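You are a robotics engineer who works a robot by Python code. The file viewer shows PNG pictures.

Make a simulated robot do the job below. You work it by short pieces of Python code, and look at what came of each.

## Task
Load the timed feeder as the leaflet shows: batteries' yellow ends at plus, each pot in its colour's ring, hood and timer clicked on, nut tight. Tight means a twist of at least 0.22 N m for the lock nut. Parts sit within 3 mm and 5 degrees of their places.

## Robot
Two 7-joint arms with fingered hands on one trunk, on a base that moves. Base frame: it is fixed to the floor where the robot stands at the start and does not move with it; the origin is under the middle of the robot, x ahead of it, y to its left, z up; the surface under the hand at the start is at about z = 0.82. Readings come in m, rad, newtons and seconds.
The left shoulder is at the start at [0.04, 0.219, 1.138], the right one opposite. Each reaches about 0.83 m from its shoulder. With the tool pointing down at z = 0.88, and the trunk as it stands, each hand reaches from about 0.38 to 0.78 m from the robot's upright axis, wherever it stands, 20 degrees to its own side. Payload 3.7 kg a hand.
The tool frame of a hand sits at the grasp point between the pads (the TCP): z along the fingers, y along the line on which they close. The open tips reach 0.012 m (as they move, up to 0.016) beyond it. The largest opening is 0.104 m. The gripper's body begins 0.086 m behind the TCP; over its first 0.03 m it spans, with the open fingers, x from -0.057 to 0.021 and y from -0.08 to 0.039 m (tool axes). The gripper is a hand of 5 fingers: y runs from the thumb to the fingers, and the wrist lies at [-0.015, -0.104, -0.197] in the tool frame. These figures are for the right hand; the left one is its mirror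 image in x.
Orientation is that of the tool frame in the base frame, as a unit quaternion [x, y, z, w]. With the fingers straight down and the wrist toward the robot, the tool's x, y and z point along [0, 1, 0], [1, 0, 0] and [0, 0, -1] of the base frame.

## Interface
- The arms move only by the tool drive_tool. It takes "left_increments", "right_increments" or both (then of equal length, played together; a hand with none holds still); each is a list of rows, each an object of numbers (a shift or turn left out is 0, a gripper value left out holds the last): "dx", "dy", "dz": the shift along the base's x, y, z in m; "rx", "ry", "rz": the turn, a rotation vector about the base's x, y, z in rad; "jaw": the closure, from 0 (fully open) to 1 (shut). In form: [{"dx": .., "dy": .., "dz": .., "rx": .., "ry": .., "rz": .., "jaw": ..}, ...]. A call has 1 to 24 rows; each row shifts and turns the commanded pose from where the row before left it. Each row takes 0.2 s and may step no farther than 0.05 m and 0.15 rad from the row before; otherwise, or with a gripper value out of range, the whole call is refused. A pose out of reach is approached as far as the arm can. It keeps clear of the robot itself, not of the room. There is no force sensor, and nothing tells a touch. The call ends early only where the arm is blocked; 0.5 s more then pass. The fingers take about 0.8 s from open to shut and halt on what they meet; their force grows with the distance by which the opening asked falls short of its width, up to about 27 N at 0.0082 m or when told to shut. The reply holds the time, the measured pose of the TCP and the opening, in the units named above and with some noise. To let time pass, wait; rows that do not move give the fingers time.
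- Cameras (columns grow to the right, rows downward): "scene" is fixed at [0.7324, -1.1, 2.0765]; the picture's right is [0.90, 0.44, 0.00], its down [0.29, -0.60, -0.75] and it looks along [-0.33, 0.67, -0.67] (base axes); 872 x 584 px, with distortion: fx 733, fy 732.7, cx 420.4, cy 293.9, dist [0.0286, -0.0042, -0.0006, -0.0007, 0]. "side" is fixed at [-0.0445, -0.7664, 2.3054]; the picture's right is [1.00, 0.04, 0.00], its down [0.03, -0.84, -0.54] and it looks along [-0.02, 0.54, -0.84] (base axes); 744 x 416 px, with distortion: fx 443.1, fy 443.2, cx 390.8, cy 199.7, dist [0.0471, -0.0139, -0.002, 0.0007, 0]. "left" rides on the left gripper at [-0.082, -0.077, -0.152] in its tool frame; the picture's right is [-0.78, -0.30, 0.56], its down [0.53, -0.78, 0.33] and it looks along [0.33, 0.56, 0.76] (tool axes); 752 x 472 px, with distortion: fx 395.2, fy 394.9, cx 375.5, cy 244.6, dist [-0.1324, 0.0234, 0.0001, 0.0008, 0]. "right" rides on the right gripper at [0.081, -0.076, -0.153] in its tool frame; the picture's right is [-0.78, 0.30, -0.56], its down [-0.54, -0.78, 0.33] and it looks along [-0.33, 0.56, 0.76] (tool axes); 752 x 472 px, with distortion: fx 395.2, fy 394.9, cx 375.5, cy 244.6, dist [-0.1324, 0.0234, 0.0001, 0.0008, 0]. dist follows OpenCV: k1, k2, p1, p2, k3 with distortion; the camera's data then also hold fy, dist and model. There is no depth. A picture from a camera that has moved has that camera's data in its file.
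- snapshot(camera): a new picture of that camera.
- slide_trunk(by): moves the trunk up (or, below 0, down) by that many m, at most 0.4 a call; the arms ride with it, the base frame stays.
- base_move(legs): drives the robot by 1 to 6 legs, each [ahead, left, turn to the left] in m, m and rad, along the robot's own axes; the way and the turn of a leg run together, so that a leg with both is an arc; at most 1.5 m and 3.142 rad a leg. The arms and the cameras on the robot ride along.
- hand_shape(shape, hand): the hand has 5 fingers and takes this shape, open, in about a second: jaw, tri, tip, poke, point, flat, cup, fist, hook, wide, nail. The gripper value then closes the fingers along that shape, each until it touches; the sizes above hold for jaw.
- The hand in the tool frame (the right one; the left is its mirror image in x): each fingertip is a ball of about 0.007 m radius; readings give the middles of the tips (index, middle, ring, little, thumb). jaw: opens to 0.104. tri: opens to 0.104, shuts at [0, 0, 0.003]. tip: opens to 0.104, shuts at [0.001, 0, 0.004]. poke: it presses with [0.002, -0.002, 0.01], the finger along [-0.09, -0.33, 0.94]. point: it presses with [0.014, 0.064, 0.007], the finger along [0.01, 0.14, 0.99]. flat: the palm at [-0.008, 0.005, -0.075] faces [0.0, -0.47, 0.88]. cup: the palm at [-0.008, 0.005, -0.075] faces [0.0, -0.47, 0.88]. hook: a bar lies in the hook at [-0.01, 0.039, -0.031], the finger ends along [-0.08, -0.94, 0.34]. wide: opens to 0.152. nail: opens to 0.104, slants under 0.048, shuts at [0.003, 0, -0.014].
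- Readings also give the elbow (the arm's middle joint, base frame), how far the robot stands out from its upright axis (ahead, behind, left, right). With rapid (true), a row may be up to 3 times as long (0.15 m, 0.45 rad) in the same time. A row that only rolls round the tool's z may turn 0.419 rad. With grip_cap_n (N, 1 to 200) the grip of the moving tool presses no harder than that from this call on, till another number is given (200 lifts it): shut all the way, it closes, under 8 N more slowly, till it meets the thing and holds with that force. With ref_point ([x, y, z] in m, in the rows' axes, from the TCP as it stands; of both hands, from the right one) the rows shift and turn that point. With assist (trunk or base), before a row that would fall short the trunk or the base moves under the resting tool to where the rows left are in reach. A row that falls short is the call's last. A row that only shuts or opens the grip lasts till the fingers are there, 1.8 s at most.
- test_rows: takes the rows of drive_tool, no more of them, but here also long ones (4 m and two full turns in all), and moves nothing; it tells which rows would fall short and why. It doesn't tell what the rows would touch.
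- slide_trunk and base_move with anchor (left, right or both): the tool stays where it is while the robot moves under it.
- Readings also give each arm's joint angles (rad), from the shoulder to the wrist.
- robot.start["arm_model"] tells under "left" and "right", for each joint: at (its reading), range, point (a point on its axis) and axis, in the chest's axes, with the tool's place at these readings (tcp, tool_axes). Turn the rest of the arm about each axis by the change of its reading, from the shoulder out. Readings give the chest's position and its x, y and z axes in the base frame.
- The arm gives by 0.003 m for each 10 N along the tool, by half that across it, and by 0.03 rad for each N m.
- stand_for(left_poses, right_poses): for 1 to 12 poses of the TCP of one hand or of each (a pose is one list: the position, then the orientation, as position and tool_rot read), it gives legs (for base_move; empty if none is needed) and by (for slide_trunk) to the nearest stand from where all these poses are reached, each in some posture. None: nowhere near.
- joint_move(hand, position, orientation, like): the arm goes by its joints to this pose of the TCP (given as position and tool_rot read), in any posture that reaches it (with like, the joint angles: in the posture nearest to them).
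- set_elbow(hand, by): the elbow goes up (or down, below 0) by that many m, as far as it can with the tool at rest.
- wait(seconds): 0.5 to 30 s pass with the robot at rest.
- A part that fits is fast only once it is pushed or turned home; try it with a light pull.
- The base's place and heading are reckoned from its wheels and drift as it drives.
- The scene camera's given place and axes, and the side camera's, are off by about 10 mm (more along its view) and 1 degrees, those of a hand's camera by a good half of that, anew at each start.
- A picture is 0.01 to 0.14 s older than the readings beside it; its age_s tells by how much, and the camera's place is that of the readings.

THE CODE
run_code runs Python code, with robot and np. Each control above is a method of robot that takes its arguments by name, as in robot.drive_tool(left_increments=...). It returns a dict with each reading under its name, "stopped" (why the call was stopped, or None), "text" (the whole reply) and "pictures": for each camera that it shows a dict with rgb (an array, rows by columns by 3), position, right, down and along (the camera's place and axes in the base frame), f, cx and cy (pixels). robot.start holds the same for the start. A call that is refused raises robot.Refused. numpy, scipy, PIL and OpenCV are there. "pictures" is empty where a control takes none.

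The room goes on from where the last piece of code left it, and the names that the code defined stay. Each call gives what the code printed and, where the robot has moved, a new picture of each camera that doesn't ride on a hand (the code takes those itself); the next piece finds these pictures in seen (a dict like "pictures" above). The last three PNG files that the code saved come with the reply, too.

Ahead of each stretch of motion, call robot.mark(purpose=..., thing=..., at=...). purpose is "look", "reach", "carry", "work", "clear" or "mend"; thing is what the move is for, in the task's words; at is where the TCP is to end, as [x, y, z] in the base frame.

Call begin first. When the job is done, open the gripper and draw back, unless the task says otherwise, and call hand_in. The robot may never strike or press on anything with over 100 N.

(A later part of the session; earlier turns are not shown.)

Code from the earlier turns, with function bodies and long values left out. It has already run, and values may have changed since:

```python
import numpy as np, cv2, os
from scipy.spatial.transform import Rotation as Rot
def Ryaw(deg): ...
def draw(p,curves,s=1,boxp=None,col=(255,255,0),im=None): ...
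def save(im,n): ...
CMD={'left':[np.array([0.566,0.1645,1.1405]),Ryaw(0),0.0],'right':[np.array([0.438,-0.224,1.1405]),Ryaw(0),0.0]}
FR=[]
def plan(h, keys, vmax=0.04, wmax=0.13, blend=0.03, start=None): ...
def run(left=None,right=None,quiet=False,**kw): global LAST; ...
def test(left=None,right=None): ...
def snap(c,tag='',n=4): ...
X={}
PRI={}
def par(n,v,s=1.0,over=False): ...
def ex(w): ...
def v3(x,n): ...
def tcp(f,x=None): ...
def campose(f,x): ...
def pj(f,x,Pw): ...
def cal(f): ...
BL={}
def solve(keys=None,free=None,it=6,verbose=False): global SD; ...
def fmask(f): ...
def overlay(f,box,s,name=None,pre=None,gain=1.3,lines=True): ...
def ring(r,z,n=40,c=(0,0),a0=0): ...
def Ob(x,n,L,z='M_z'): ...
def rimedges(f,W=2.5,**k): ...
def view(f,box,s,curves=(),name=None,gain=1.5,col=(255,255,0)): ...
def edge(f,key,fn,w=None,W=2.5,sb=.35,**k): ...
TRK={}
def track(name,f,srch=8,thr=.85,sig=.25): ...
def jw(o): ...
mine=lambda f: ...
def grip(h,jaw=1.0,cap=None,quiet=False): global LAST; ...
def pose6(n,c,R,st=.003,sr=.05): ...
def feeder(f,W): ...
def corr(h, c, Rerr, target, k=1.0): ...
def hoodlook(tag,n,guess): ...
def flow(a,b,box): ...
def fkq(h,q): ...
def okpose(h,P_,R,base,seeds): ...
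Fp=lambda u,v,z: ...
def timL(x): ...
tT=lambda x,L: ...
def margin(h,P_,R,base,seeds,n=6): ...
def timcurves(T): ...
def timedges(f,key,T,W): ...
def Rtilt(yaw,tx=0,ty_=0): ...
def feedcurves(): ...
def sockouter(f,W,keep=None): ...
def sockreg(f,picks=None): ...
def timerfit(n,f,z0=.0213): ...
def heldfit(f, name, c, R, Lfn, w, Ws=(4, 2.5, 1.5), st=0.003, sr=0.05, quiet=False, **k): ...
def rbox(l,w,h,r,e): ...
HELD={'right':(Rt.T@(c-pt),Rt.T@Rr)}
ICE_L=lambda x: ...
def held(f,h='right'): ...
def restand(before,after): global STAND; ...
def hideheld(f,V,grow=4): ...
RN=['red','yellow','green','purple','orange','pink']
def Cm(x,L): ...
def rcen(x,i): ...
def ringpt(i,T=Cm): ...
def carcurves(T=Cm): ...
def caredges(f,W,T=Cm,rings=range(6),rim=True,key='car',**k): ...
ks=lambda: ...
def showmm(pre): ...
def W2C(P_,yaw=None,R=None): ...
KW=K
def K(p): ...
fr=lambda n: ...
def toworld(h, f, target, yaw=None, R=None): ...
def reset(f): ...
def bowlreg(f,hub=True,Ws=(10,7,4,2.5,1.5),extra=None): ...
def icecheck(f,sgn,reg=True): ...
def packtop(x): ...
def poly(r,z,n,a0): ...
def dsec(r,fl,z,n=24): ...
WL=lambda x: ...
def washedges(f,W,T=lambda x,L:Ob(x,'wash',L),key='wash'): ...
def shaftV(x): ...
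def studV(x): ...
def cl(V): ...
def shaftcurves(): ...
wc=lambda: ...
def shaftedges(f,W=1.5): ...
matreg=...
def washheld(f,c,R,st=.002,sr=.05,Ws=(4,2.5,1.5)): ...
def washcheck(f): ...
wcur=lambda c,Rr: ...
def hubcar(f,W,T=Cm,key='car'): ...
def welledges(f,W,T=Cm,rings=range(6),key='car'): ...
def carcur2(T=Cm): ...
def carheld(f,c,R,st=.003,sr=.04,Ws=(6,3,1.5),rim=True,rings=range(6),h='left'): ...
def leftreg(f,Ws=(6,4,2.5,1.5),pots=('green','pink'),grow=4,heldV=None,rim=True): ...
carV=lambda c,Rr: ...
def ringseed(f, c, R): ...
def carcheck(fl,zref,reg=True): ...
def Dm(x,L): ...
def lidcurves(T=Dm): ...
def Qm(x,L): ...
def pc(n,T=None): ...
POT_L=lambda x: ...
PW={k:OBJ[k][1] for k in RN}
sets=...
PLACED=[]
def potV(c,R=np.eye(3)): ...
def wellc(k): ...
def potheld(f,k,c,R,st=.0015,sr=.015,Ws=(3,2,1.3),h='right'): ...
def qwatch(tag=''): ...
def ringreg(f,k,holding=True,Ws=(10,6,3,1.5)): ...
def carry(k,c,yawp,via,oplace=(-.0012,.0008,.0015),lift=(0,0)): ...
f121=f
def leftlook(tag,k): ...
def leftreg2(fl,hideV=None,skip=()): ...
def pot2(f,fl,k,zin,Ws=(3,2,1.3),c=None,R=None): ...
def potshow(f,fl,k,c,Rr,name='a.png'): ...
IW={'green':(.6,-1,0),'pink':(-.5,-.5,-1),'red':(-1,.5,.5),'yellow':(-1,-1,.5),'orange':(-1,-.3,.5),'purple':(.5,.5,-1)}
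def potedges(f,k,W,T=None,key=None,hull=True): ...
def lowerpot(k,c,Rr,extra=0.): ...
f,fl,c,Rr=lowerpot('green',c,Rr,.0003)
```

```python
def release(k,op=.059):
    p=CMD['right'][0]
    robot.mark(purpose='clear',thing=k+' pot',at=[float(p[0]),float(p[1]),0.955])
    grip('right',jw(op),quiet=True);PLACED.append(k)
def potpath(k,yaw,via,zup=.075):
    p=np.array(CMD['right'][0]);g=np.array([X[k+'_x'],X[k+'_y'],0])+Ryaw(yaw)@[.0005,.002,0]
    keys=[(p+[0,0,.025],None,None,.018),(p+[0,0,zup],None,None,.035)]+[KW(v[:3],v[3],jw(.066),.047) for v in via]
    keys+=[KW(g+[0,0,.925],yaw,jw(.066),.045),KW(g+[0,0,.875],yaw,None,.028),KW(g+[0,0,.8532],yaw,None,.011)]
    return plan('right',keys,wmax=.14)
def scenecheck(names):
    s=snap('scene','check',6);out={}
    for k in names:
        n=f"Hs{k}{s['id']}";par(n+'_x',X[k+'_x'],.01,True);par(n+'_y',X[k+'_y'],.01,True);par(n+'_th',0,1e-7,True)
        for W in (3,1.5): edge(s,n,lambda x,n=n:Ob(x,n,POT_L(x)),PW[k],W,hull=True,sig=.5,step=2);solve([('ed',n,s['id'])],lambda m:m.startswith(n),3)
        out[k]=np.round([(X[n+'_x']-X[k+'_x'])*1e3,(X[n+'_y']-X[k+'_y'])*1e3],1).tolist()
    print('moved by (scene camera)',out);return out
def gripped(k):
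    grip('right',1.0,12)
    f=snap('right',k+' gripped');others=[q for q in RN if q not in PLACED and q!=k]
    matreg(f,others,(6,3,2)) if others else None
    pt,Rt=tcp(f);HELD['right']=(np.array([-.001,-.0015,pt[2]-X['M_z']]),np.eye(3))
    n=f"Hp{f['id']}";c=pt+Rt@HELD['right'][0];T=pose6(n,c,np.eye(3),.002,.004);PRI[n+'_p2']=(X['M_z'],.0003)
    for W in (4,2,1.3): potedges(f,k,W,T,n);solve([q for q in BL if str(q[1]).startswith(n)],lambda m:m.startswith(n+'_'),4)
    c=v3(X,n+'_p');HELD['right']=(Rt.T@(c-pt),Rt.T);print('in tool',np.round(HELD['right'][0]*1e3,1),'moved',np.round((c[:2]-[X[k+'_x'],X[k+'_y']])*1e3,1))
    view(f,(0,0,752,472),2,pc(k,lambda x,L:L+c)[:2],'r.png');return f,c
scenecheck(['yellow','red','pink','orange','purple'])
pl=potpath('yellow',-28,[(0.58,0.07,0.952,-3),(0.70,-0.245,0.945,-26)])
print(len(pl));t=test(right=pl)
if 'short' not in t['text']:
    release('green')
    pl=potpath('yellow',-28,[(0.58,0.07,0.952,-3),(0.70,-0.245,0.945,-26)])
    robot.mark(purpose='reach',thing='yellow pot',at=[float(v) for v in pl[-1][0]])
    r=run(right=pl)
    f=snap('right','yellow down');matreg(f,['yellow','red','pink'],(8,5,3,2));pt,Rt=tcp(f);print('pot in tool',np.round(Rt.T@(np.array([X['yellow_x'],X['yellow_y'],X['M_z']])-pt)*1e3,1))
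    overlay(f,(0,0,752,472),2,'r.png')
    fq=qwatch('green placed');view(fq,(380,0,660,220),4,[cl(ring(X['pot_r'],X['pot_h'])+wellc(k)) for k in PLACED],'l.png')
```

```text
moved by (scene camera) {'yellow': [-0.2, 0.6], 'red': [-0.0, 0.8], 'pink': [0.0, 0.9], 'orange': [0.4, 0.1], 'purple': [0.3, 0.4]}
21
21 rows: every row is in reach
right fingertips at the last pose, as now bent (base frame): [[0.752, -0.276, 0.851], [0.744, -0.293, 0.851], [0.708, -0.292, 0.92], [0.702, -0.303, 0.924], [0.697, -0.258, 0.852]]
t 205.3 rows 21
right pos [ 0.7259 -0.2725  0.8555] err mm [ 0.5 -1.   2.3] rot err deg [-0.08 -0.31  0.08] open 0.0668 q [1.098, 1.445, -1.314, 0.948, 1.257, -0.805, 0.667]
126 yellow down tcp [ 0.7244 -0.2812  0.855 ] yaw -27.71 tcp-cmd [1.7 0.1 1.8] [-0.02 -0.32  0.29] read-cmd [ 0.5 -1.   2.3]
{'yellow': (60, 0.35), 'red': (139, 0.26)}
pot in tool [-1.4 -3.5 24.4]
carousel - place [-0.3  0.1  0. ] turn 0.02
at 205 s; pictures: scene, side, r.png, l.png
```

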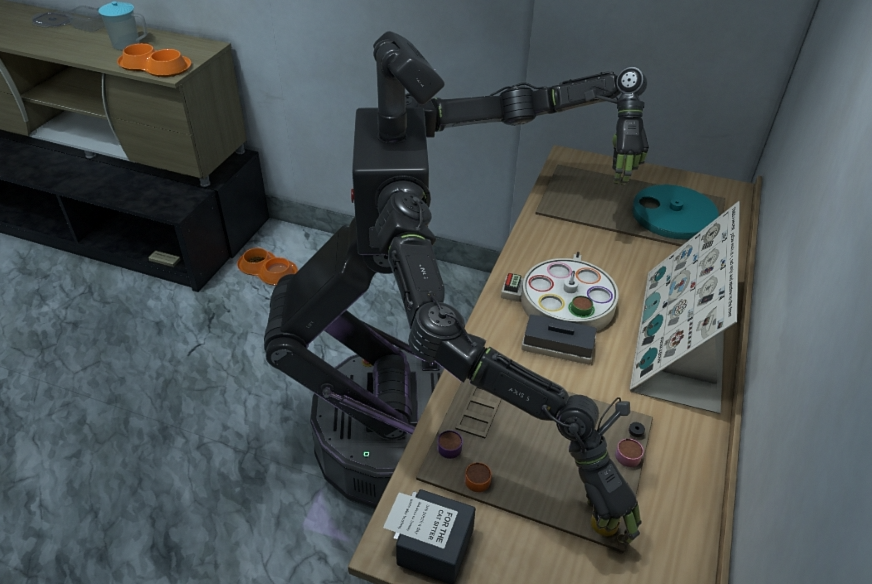

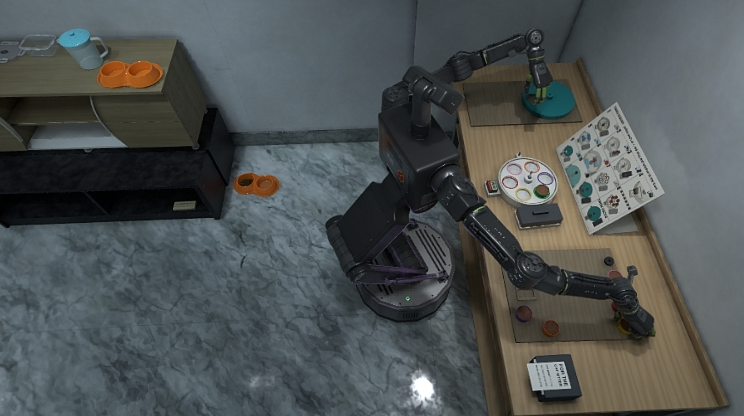

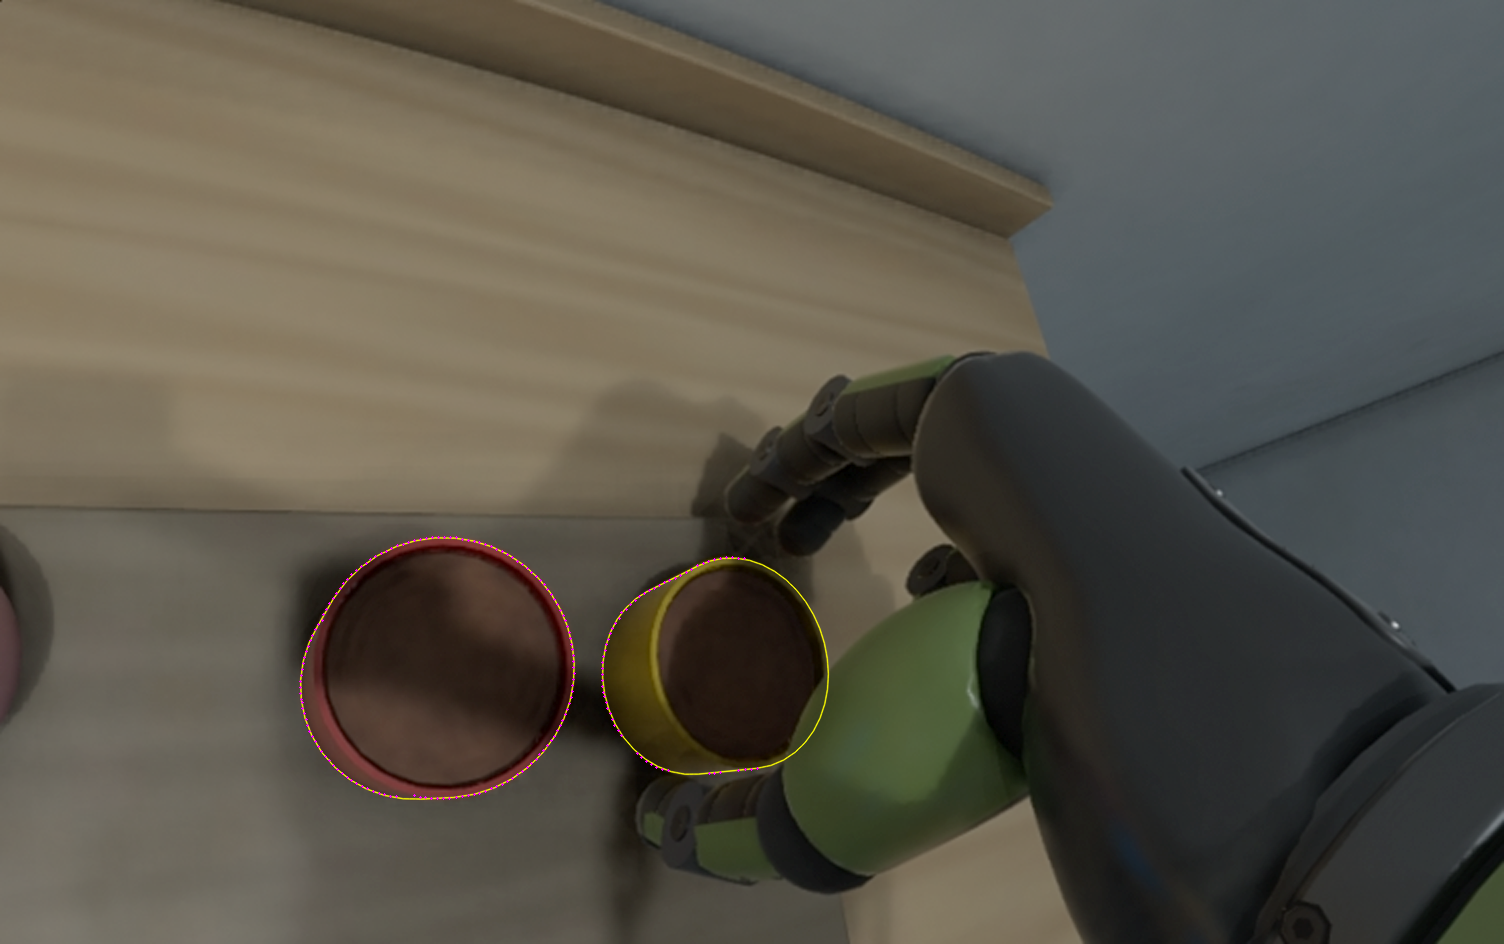

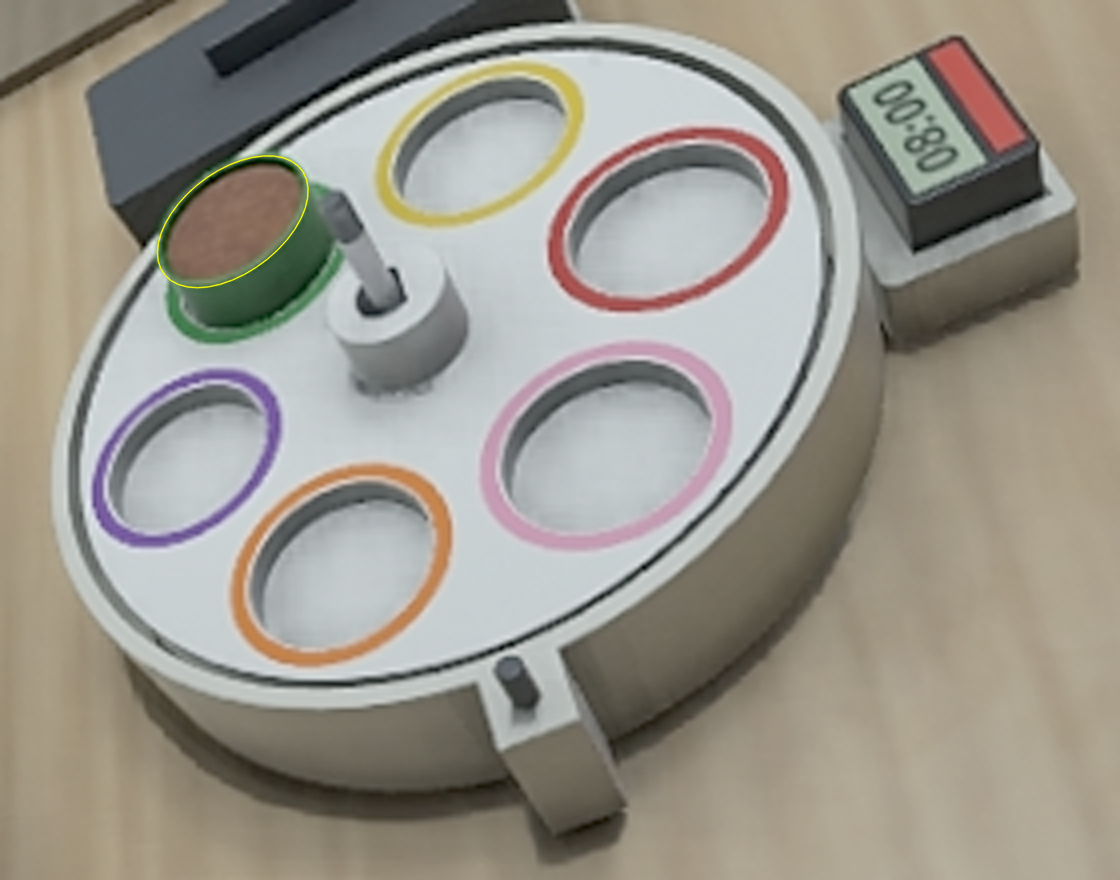

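```python
def carry(k,yawp,via,oplace,lift=(0,0)):
    pt=np.array(CMD['right'][0]);Rp=Ryaw(yawp)
    tgt=wellc(k)+[0,0,X['C_wd']+.0055]-Rp@HELD['right'][0]-np.array(oplace)
    pn,Rn=W2C(tgt,yawp)
    keys=[(pt+[0,0,.02],None,None,.015),(pt+[lift[0],lift[1],.08],None,None,.035)]+[KW(v[:3],v[3],None,.046) for v in via]+[(pn+[0,0,.05],Rn,None,.035),(pn+[0,0,.02],Rn,None,.022),(pn,Rn,None,.012)]
    return plan('right',keys,wmax=.14)
def hover(k,pl):
    t=test(right=pl)
    if 'short' in t['text']: return None,None,None,None
    robot.mark(purpose='carry',thing=k+' pot',at=[float(v) for v in pl[-1][0]-[0,0,.014]])
    r=run(right=pl);f=snap('right',k+' over ring');fl=snap('left',k+' over ring',6);ringreg(f,k)
    c,Rr=held(f);leftreg2(fl,potV(c),(k,));c,Rr=pot2(f,fl,k,HELD['right'][0][2]+.0004);potshow(f,fl,k,c,Rr);return f,fl,c,Rr
f,c=gripped('yellow')
pl=carry('yellow',-28,[(0.56,0.0,0.955,-28),(0.46,0.185,0.955,-28)],(-.002,.001,.0022),(-.012,.022))
for q in pl: print(np.round(q[0],3),end=' ')
f,fl,c,Rr=hover('yellow',pl)
```

```text
right pos [ 0.726  -0.2726  0.8555] err mm [ 0.6 -1.1  2.3] rot err deg [-0.08 -0.31  0.08] open 0.0433 q [1.098, 1.443, -1.314, 0.946, 1.258, -0.805, 0.665]
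tips [0.0082, 0.0257, 0.0032] [-0.0087, 0.0273, 0.0041] [0.0001, -0.0325, 0.0024]
128 yellow gripped tcp [ 0.7243 -0.2813  0.8553] yaw -27.96 tcp-cmd [1.5 0.1 2.1] [-0.02 -0.27  0.04] read-cmd [ 0.6 -1.1  2.3]
{'red': (139, 0.28)}
in tool [-1.6 -1.8 24.6] moved [ 1.3 -1. ]
[ 0.725 -0.271  0.858] [ 0.725 -0.27   0.874] [ 0.72  -0.261  0.901] [ 0.71  -0.244  0.927] [ 0.69  -0.211  0.936] [ 0.667 -0.171  0.94 ] [ 0.644 -0.132  0.943] [ 0.621 -0.093  0.946] [ 0.597 -0.054  0.95 ] [ 0.574 -0.014  0.953] [0.551 0.025 0.955] [0.529 0.065 0.955] [0.507 0.105 0.955] [0.485 0.145 0.955] [0.464 0.184 0.954] [0.448 0.213 0.945] [0.444 0.221 0.927] [0.444 0.221 0.91 ] [0.444 0.221 0.899] [0.444 0.221 0.895] 20 rows: every row is in reach
right fingertips at the last pose, as now bent (base frame): [[0.47, 0.216, 0.892], [0.463, 0.2, 0.892], [0.425, 0.201, 0.953], [0.419, 0.192, 0.96], [0.414, 0.235, 0.893]]
t 211.4 rows 20
right pos [0.4451 0.2197 0.8955] err mm [ 1.6 -1.3  0.4] rot err deg [ 0.06 -0.1  -0.02] open 0.0409 q [1.782, 0.675, -1.951, 2.234, 1.178, -1.806, 2.531]
129 yellow over ring tcp [0.4431 0.2144 0.8957] yaw -28.03 tcp-cmd [-1.6  1.2  0.6] [ 0.31 -0.1  -0.03] read-cmd [ 1.6 -1.3  0.4]
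{'Hr0': (72, 0.13), 'Hr1': (55, 0.19), 'Hr2': (43, 0.11), 'Hr3': (120, 0.1), 'Hr4': (115, 0.11), 'Hr5': (102, 0.13), 'rimo': (84, 0.12), 'rimi': (76, 0.13)}
yellow pot - well [ 1.1  1.  11.7] tilt [-0.06 -0.68] in tool [-0.7 -1.6 25.2] sd [0.08 0.2  0.24]
at 211 s; pictures: scene, side, r.png, a.png
```

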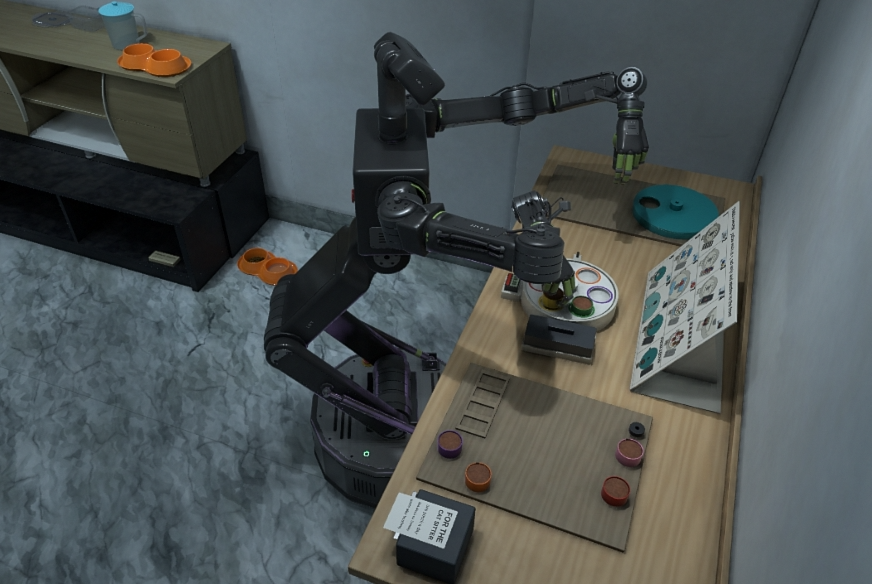

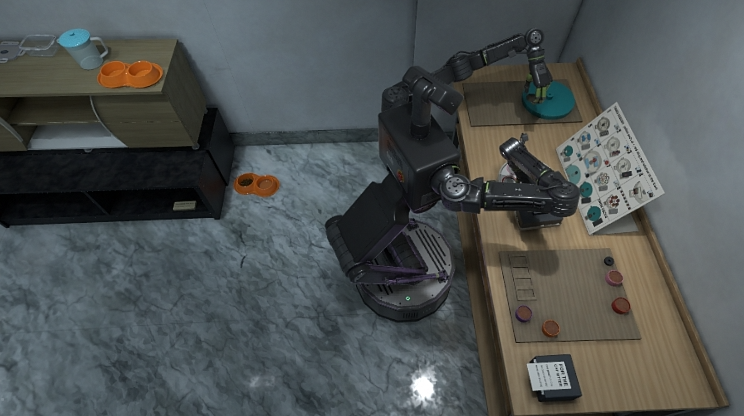

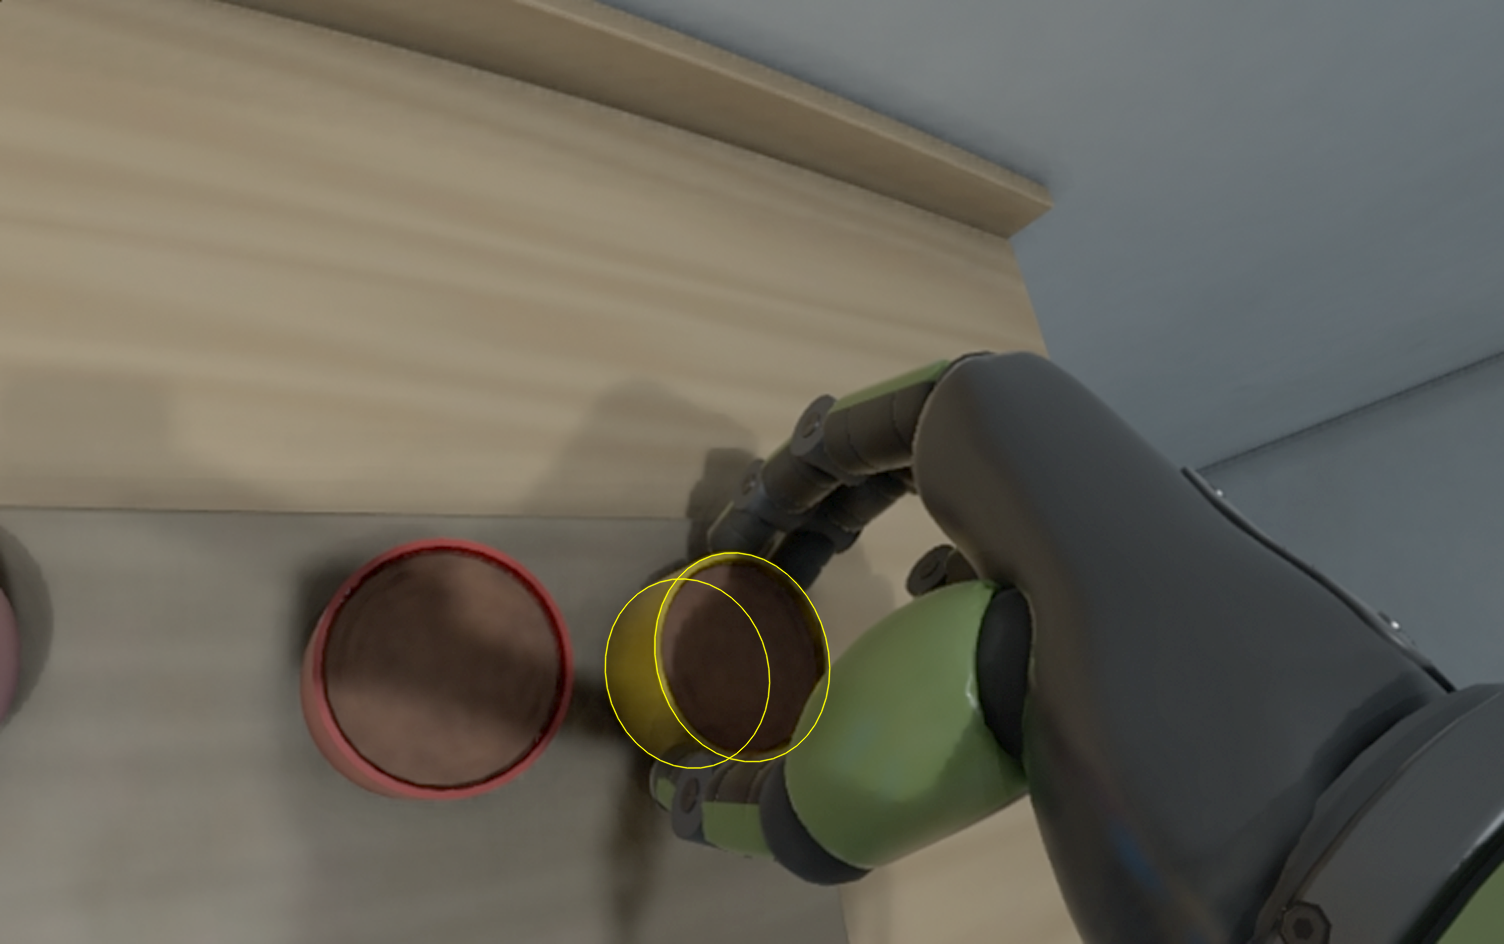

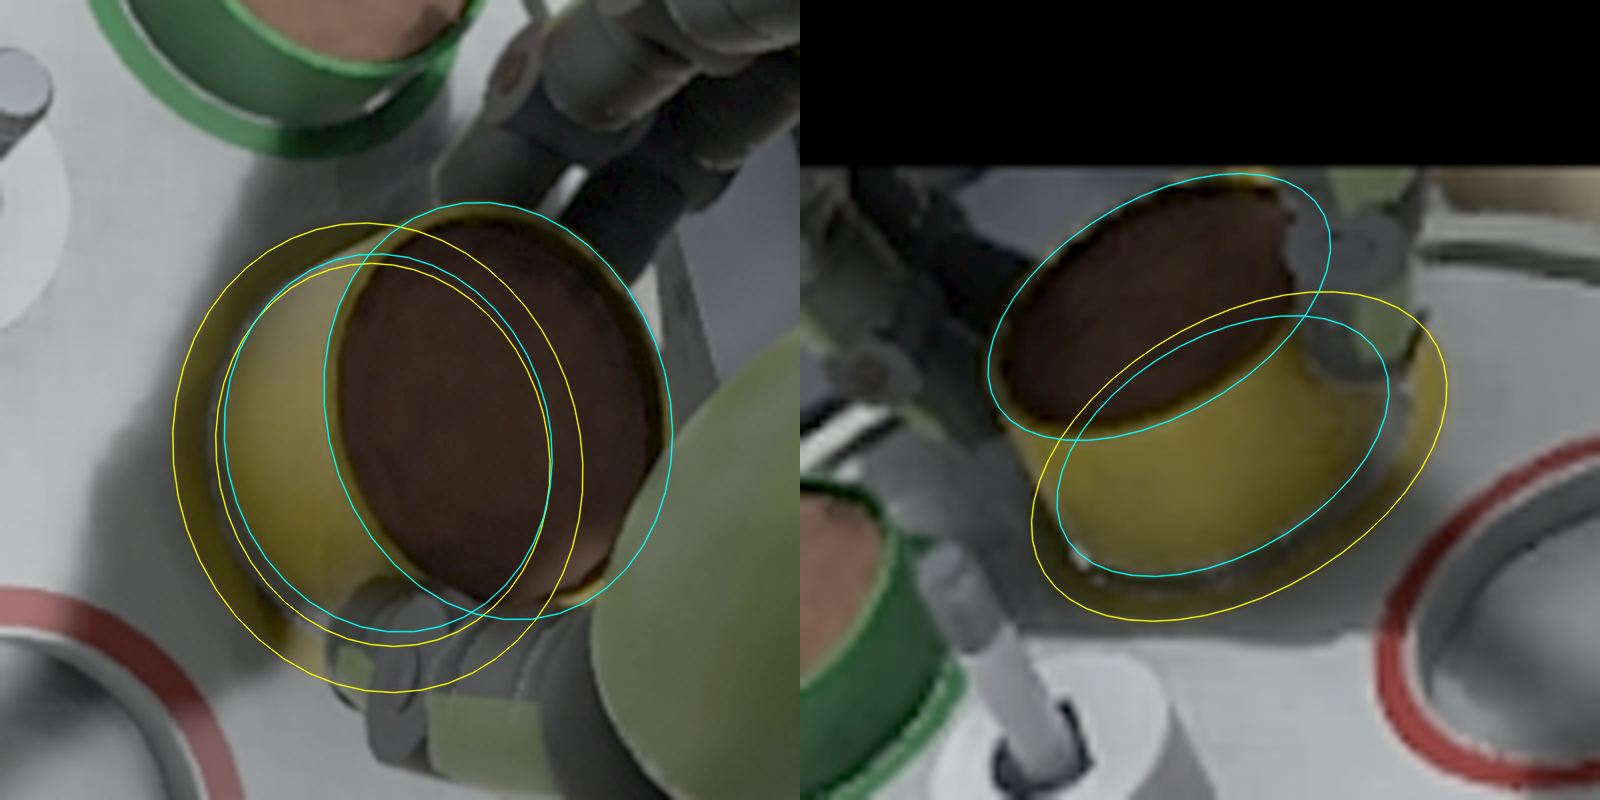

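```python
def lowerpot(k,c,Rr,extra=0.):
    w=Rot.from_matrix(Rr).as_rotvec();w[2]=0
    if np.linalg.norm(w)<np.radians(1.5): w*=0
    wc=wellc(k);h=c[2]-wc[2]
    p1,Rn=corr('right',c,ex(.7*w),wc+[0,0,max(h-.0015,X['C_wd']+.002)]);p2,_=corr('right',c,ex(.7*w),wc+[0,0,-extra]);j=CMD['right'][2]
    r=run(right=[(p1,Rn,j)]+[(p1+(p2-p1)*s,Rn,j) for s in(.2,.5,.8,1.)])
    f=snap('right',k+' in well');fl=snap('left',k+' in well',6);o=ringreg(f,k);c,Rr=held(f);leftreg2(fl,potV(c),(k,))
    print('pot - well by the hand',np.round((c-wc)*1e3,1));potshow(f,fl,k,c,Rr);return c-wc,o
d,o=lowerpot('yellow',c,Rr,.0008)
```

```text
t 213.3 rows 5
right pos [0.4411 0.2197 0.8836] err mm [-1.3 -0.3  1. ] rot err deg [ 0.22 -0.14 -0.02] open 0.0408 q [1.751, 0.672, -1.969, 2.234, 1.141, -1.798, 2.55]
131 yellow in well tcp [0.4417 0.213  0.8831] yaw -27.72 tcp-cmd [-1.8  0.9  0.5] [-0.5   0.02  0.28] read-cmd [-1.4 -0.3  1. ]
{'Hr0': (76, 0.17), 'Hr1': (47, 0.25), 'Hr2': (42, 0.31), 'Hr3': (125, 0.17), 'Hr4': (96, 0.21), 'Hr5': (103, 0.19), 'rimo': (29, 0.6), 'rimi': (4, 0.36)}
pot - well by the hand [-0.3 -0.7 -0.9]
at 213 s; pictures: scene, side, a.png
```

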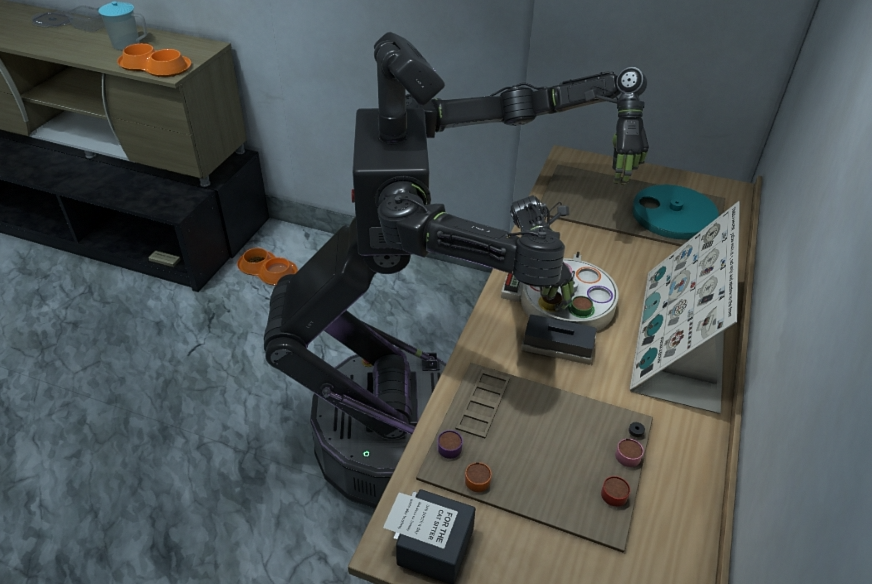

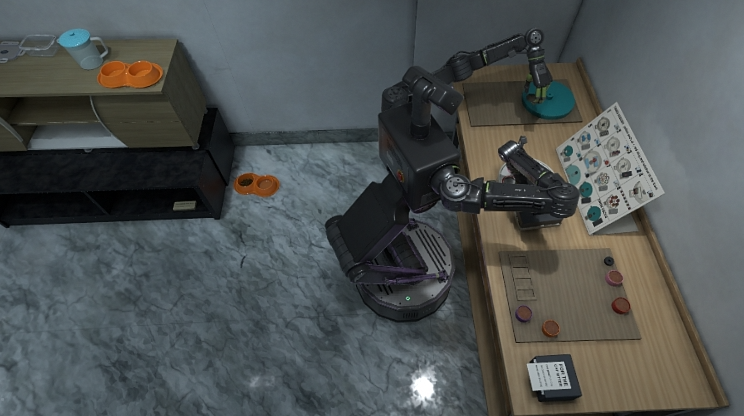

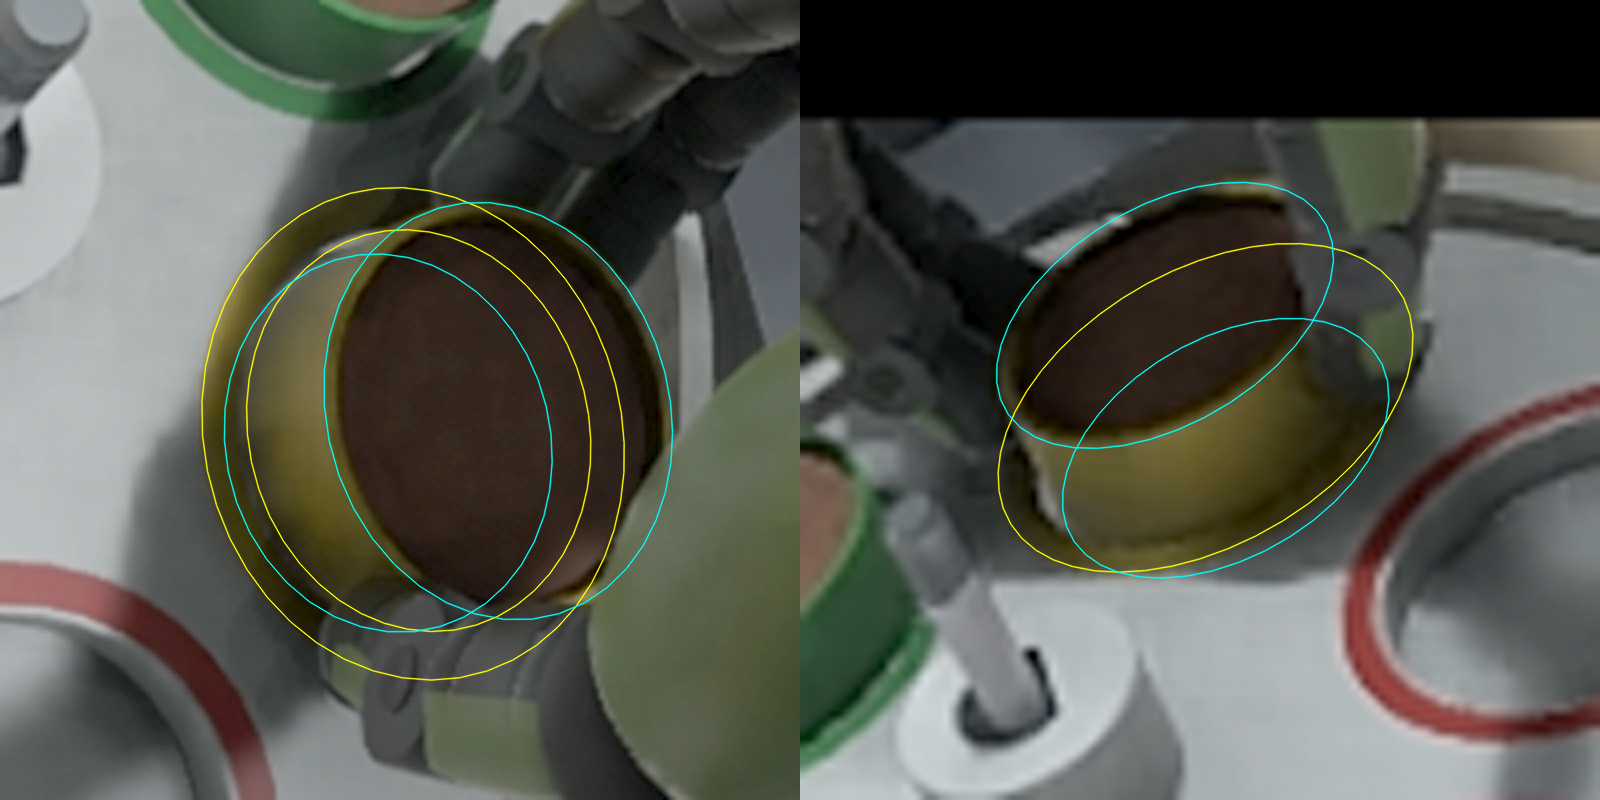

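```python
def nextpot(prev,k,yaw,via,zup=.075):
    j0=CMD['right'][2];CMD['right'][2]=jw(.059);pl=potpath(k,yaw,via,zup);t=test(right=pl);CMD['right'][2]=j0
    if 'short' in t['text'] or len(pl)>24: return False
    release(prev)
    robot.mark(purpose='reach',thing=k+' pot',at=[float(v) for v in pl[-1][0]])
    r=run(right=pl)
    f=snap('right',k+' down');matreg(f,[q for q in RN if q not in PLACED],(8,5,3,2));pt,Rt=tcp(f);d=Rt.T@(np.array([X[k+'_x'],X[k+'_y'],X['M_z']])-pt);print('pot in tool',np.round(d*1e3,1))
    overlay(f,(0,0,752,472),2,'r.png')
    fq=qwatch(prev+' placed');view(fq,(380,0,660,220),4,[cl(ring(X['pot_r'],X['pot_h'])+wellc(q)) for q in PLACED],'l.png')
    return True
nextpot('yellow','red',0,[(0.50,0.12,0.955,-22),(0.69,-0.175,0.945,-2)])
```

```text
20 rows: every row is in reach
right fingertips at the last pose, as now bent (base frame): [[0.748, -0.194, 0.85], [0.75, -0.212, 0.85], [0.72, -0.229, 0.919], [0.718, -0.241, 0.924], [0.692, -0.203, 0.851]]
t 219.9 rows 20
right pos [ 0.7247 -0.2053  0.8557] err mm [ 0.3 -2.9  2.5] rot err deg [ 0.16 -0.16 -0.27] open 0.0669 q [1.796, 1.468, -2.129, 1.058, 1.703, -0.641, 0.096]
133 red down tcp [ 0.723  -0.214   0.8542] yaw -0.22 tcp-cmd [ 0.7 -1.7  1. ] [ 0.25 -0.19 -0.22] read-cmd [ 0.3 -2.9  2.5]
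{'red': (73, 0.3), 'pink': (125, 0.26)}
pot in tool [ 1.1 -2.7 23.5]
carousel - place [0.  0.1 0. ] turn -0.21
at 220 s; pictures: scene, side, r.png, l.png
```

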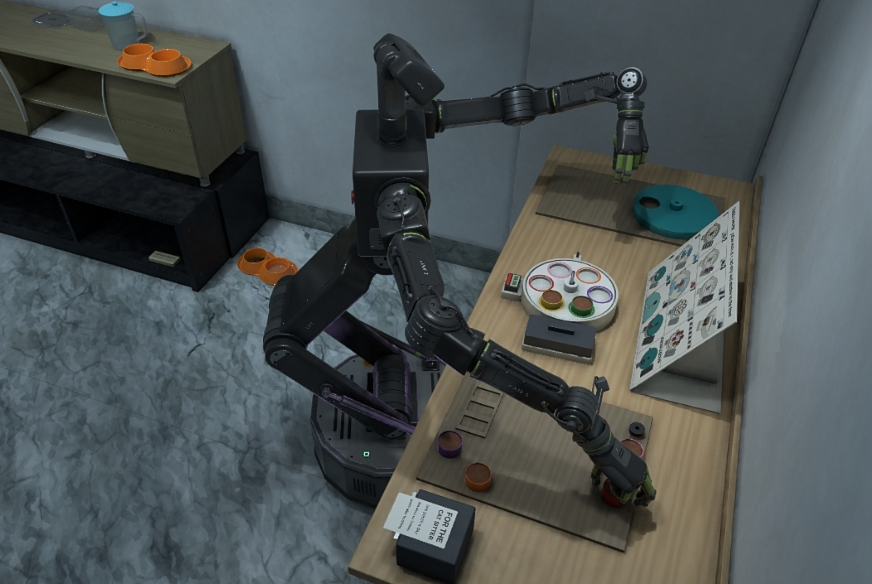

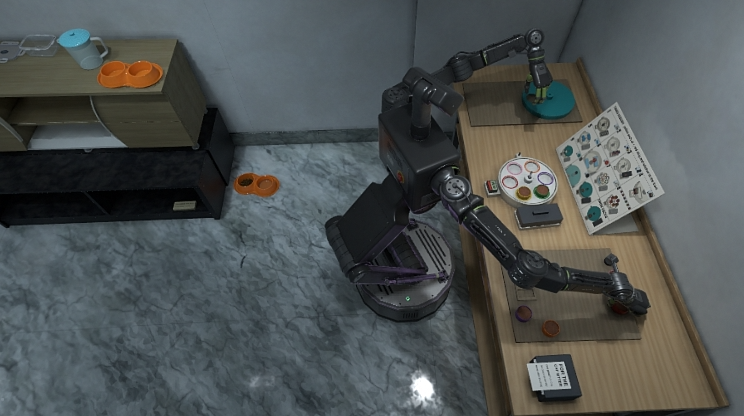

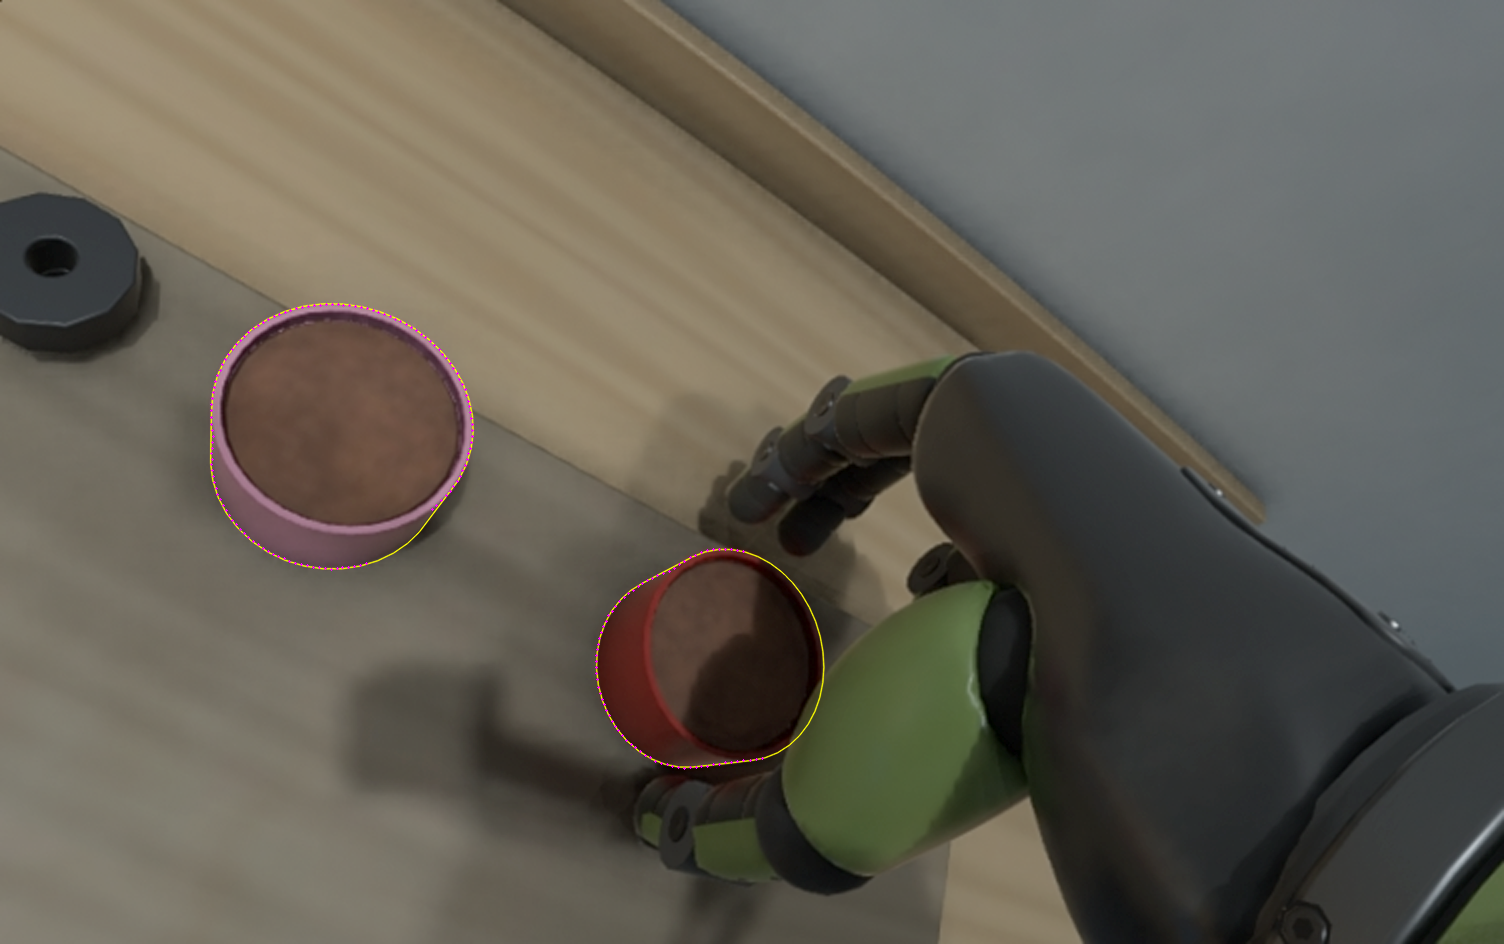

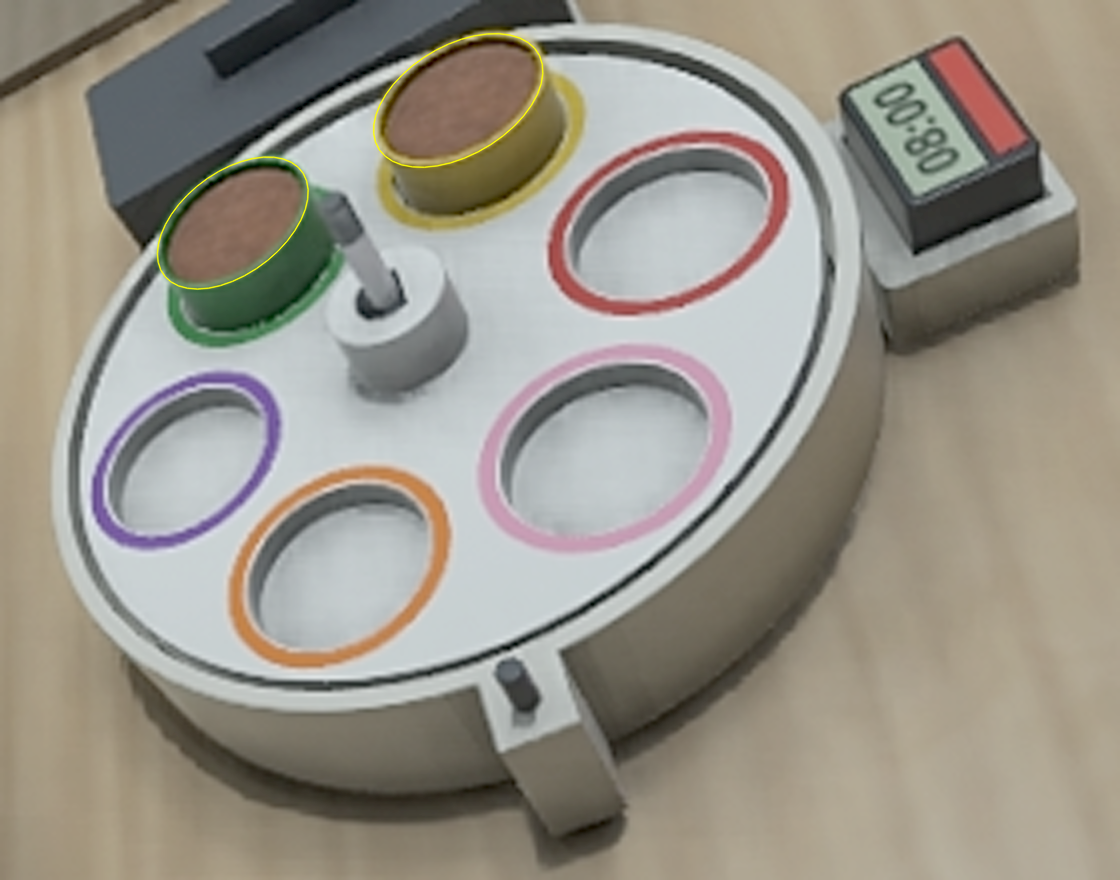

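```python
f133=FR[133]
f,c=gripped('red')
pl=carry('red',9.7,[(0.545,0.07,0.958,3),(0.455,0.225,0.963,8),(0.405,0.263,0.958,9.7)],(-.003,.0012,.0015),(-.012,.022))
for q in pl: print(np.round(q[0],3),end=' ')
f,fl,c,Rr=hover('red',pl)
```

```text
right pos [ 0.725  -0.2048  0.8555] err mm [ 0.6 -2.4  2.3] rot err deg [ 0.16 -0.16 -0.27] open 0.0429 q [1.794, 1.466, -2.129, 1.058, 1.702, -0.641, 0.098]
tips [0.0086, 0.0264, 0.0046] [-0.009, 0.0269, 0.004] [0.0, -0.0305, 0.0027]
135 red gripped tcp [ 0.7225 -0.2136  0.8551] yaw -0.31 tcp-cmd [ 0.2 -1.2  1.9] [ 0.28 -0.13 -0.31] read-cmd [ 0.6 -2.4  2.3]
{'pink': (123, 0.29)}
in tool [ 0.1 -0.6 24.3] moved [ 1.7 -0.5]
[ 0.724 -0.202  0.858] [ 0.724 -0.201  0.873] [ 0.719 -0.193  0.898] [ 0.71  -0.178  0.925] [ 0.691 -0.148  0.936] [ 0.667 -0.111  0.94 ] [ 0.643 -0.074  0.943] [ 0.62  -0.037  0.947] [0.596 0.    0.95 ] [0.572 0.037 0.954] [0.548 0.074 0.957] [0.525 0.112 0.959] [0.503 0.15  0.96 ] [0.48  0.188 0.962] [0.456 0.225 0.962] [0.425 0.254 0.96 ] [0.401 0.272 0.947] [0.397 0.276 0.926] [0.397 0.276 0.91 ] [0.397 0.276 0.899] [0.397 0.276 0.896] 21 rows: every row is in reach
right fingertips at the last pose, as now bent (base frame): [[0.421, 0.288, 0.892], [0.424, 0.271, 0.892], [0.393, 0.249, 0.956], [0.394, 0.239, 0.962], [0.365, 0.269, 0.893]]
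t 226.9 rows 21
right pos [0.3955 0.277  0.896 ] err mm [-1.1  1.4  0.5] rot err deg [0.32 0.03 0.  ] open 0.0417 q [1.808, 0.625, -1.979, 2.384, 0.942, -1.583, 2.152]
136 red over ring tcp [0.3967 0.2702 0.8959] yaw 9.73 tcp-cmd [-1.4  2.   0.4] [0.3  0.05 0.03] read-cmd [-1.1  1.4  0.5]
{'Hr0': (56, 0.22), 'Hr3': (58, 0.35), 'Hr4': (90, 0.24), 'Hr5': (116, 0.16), 'rimo': (114, 0.33), 'rimi': (116, 0.29)}
red pot - well [ 1.   2.  12.7] tilt [ 0.3 -1.1] in tool [ 1.2 -1.  24.4] sd [0.1  0.11 0.13]
at 227 s; pictures: scene, side, r.png, a.png
```

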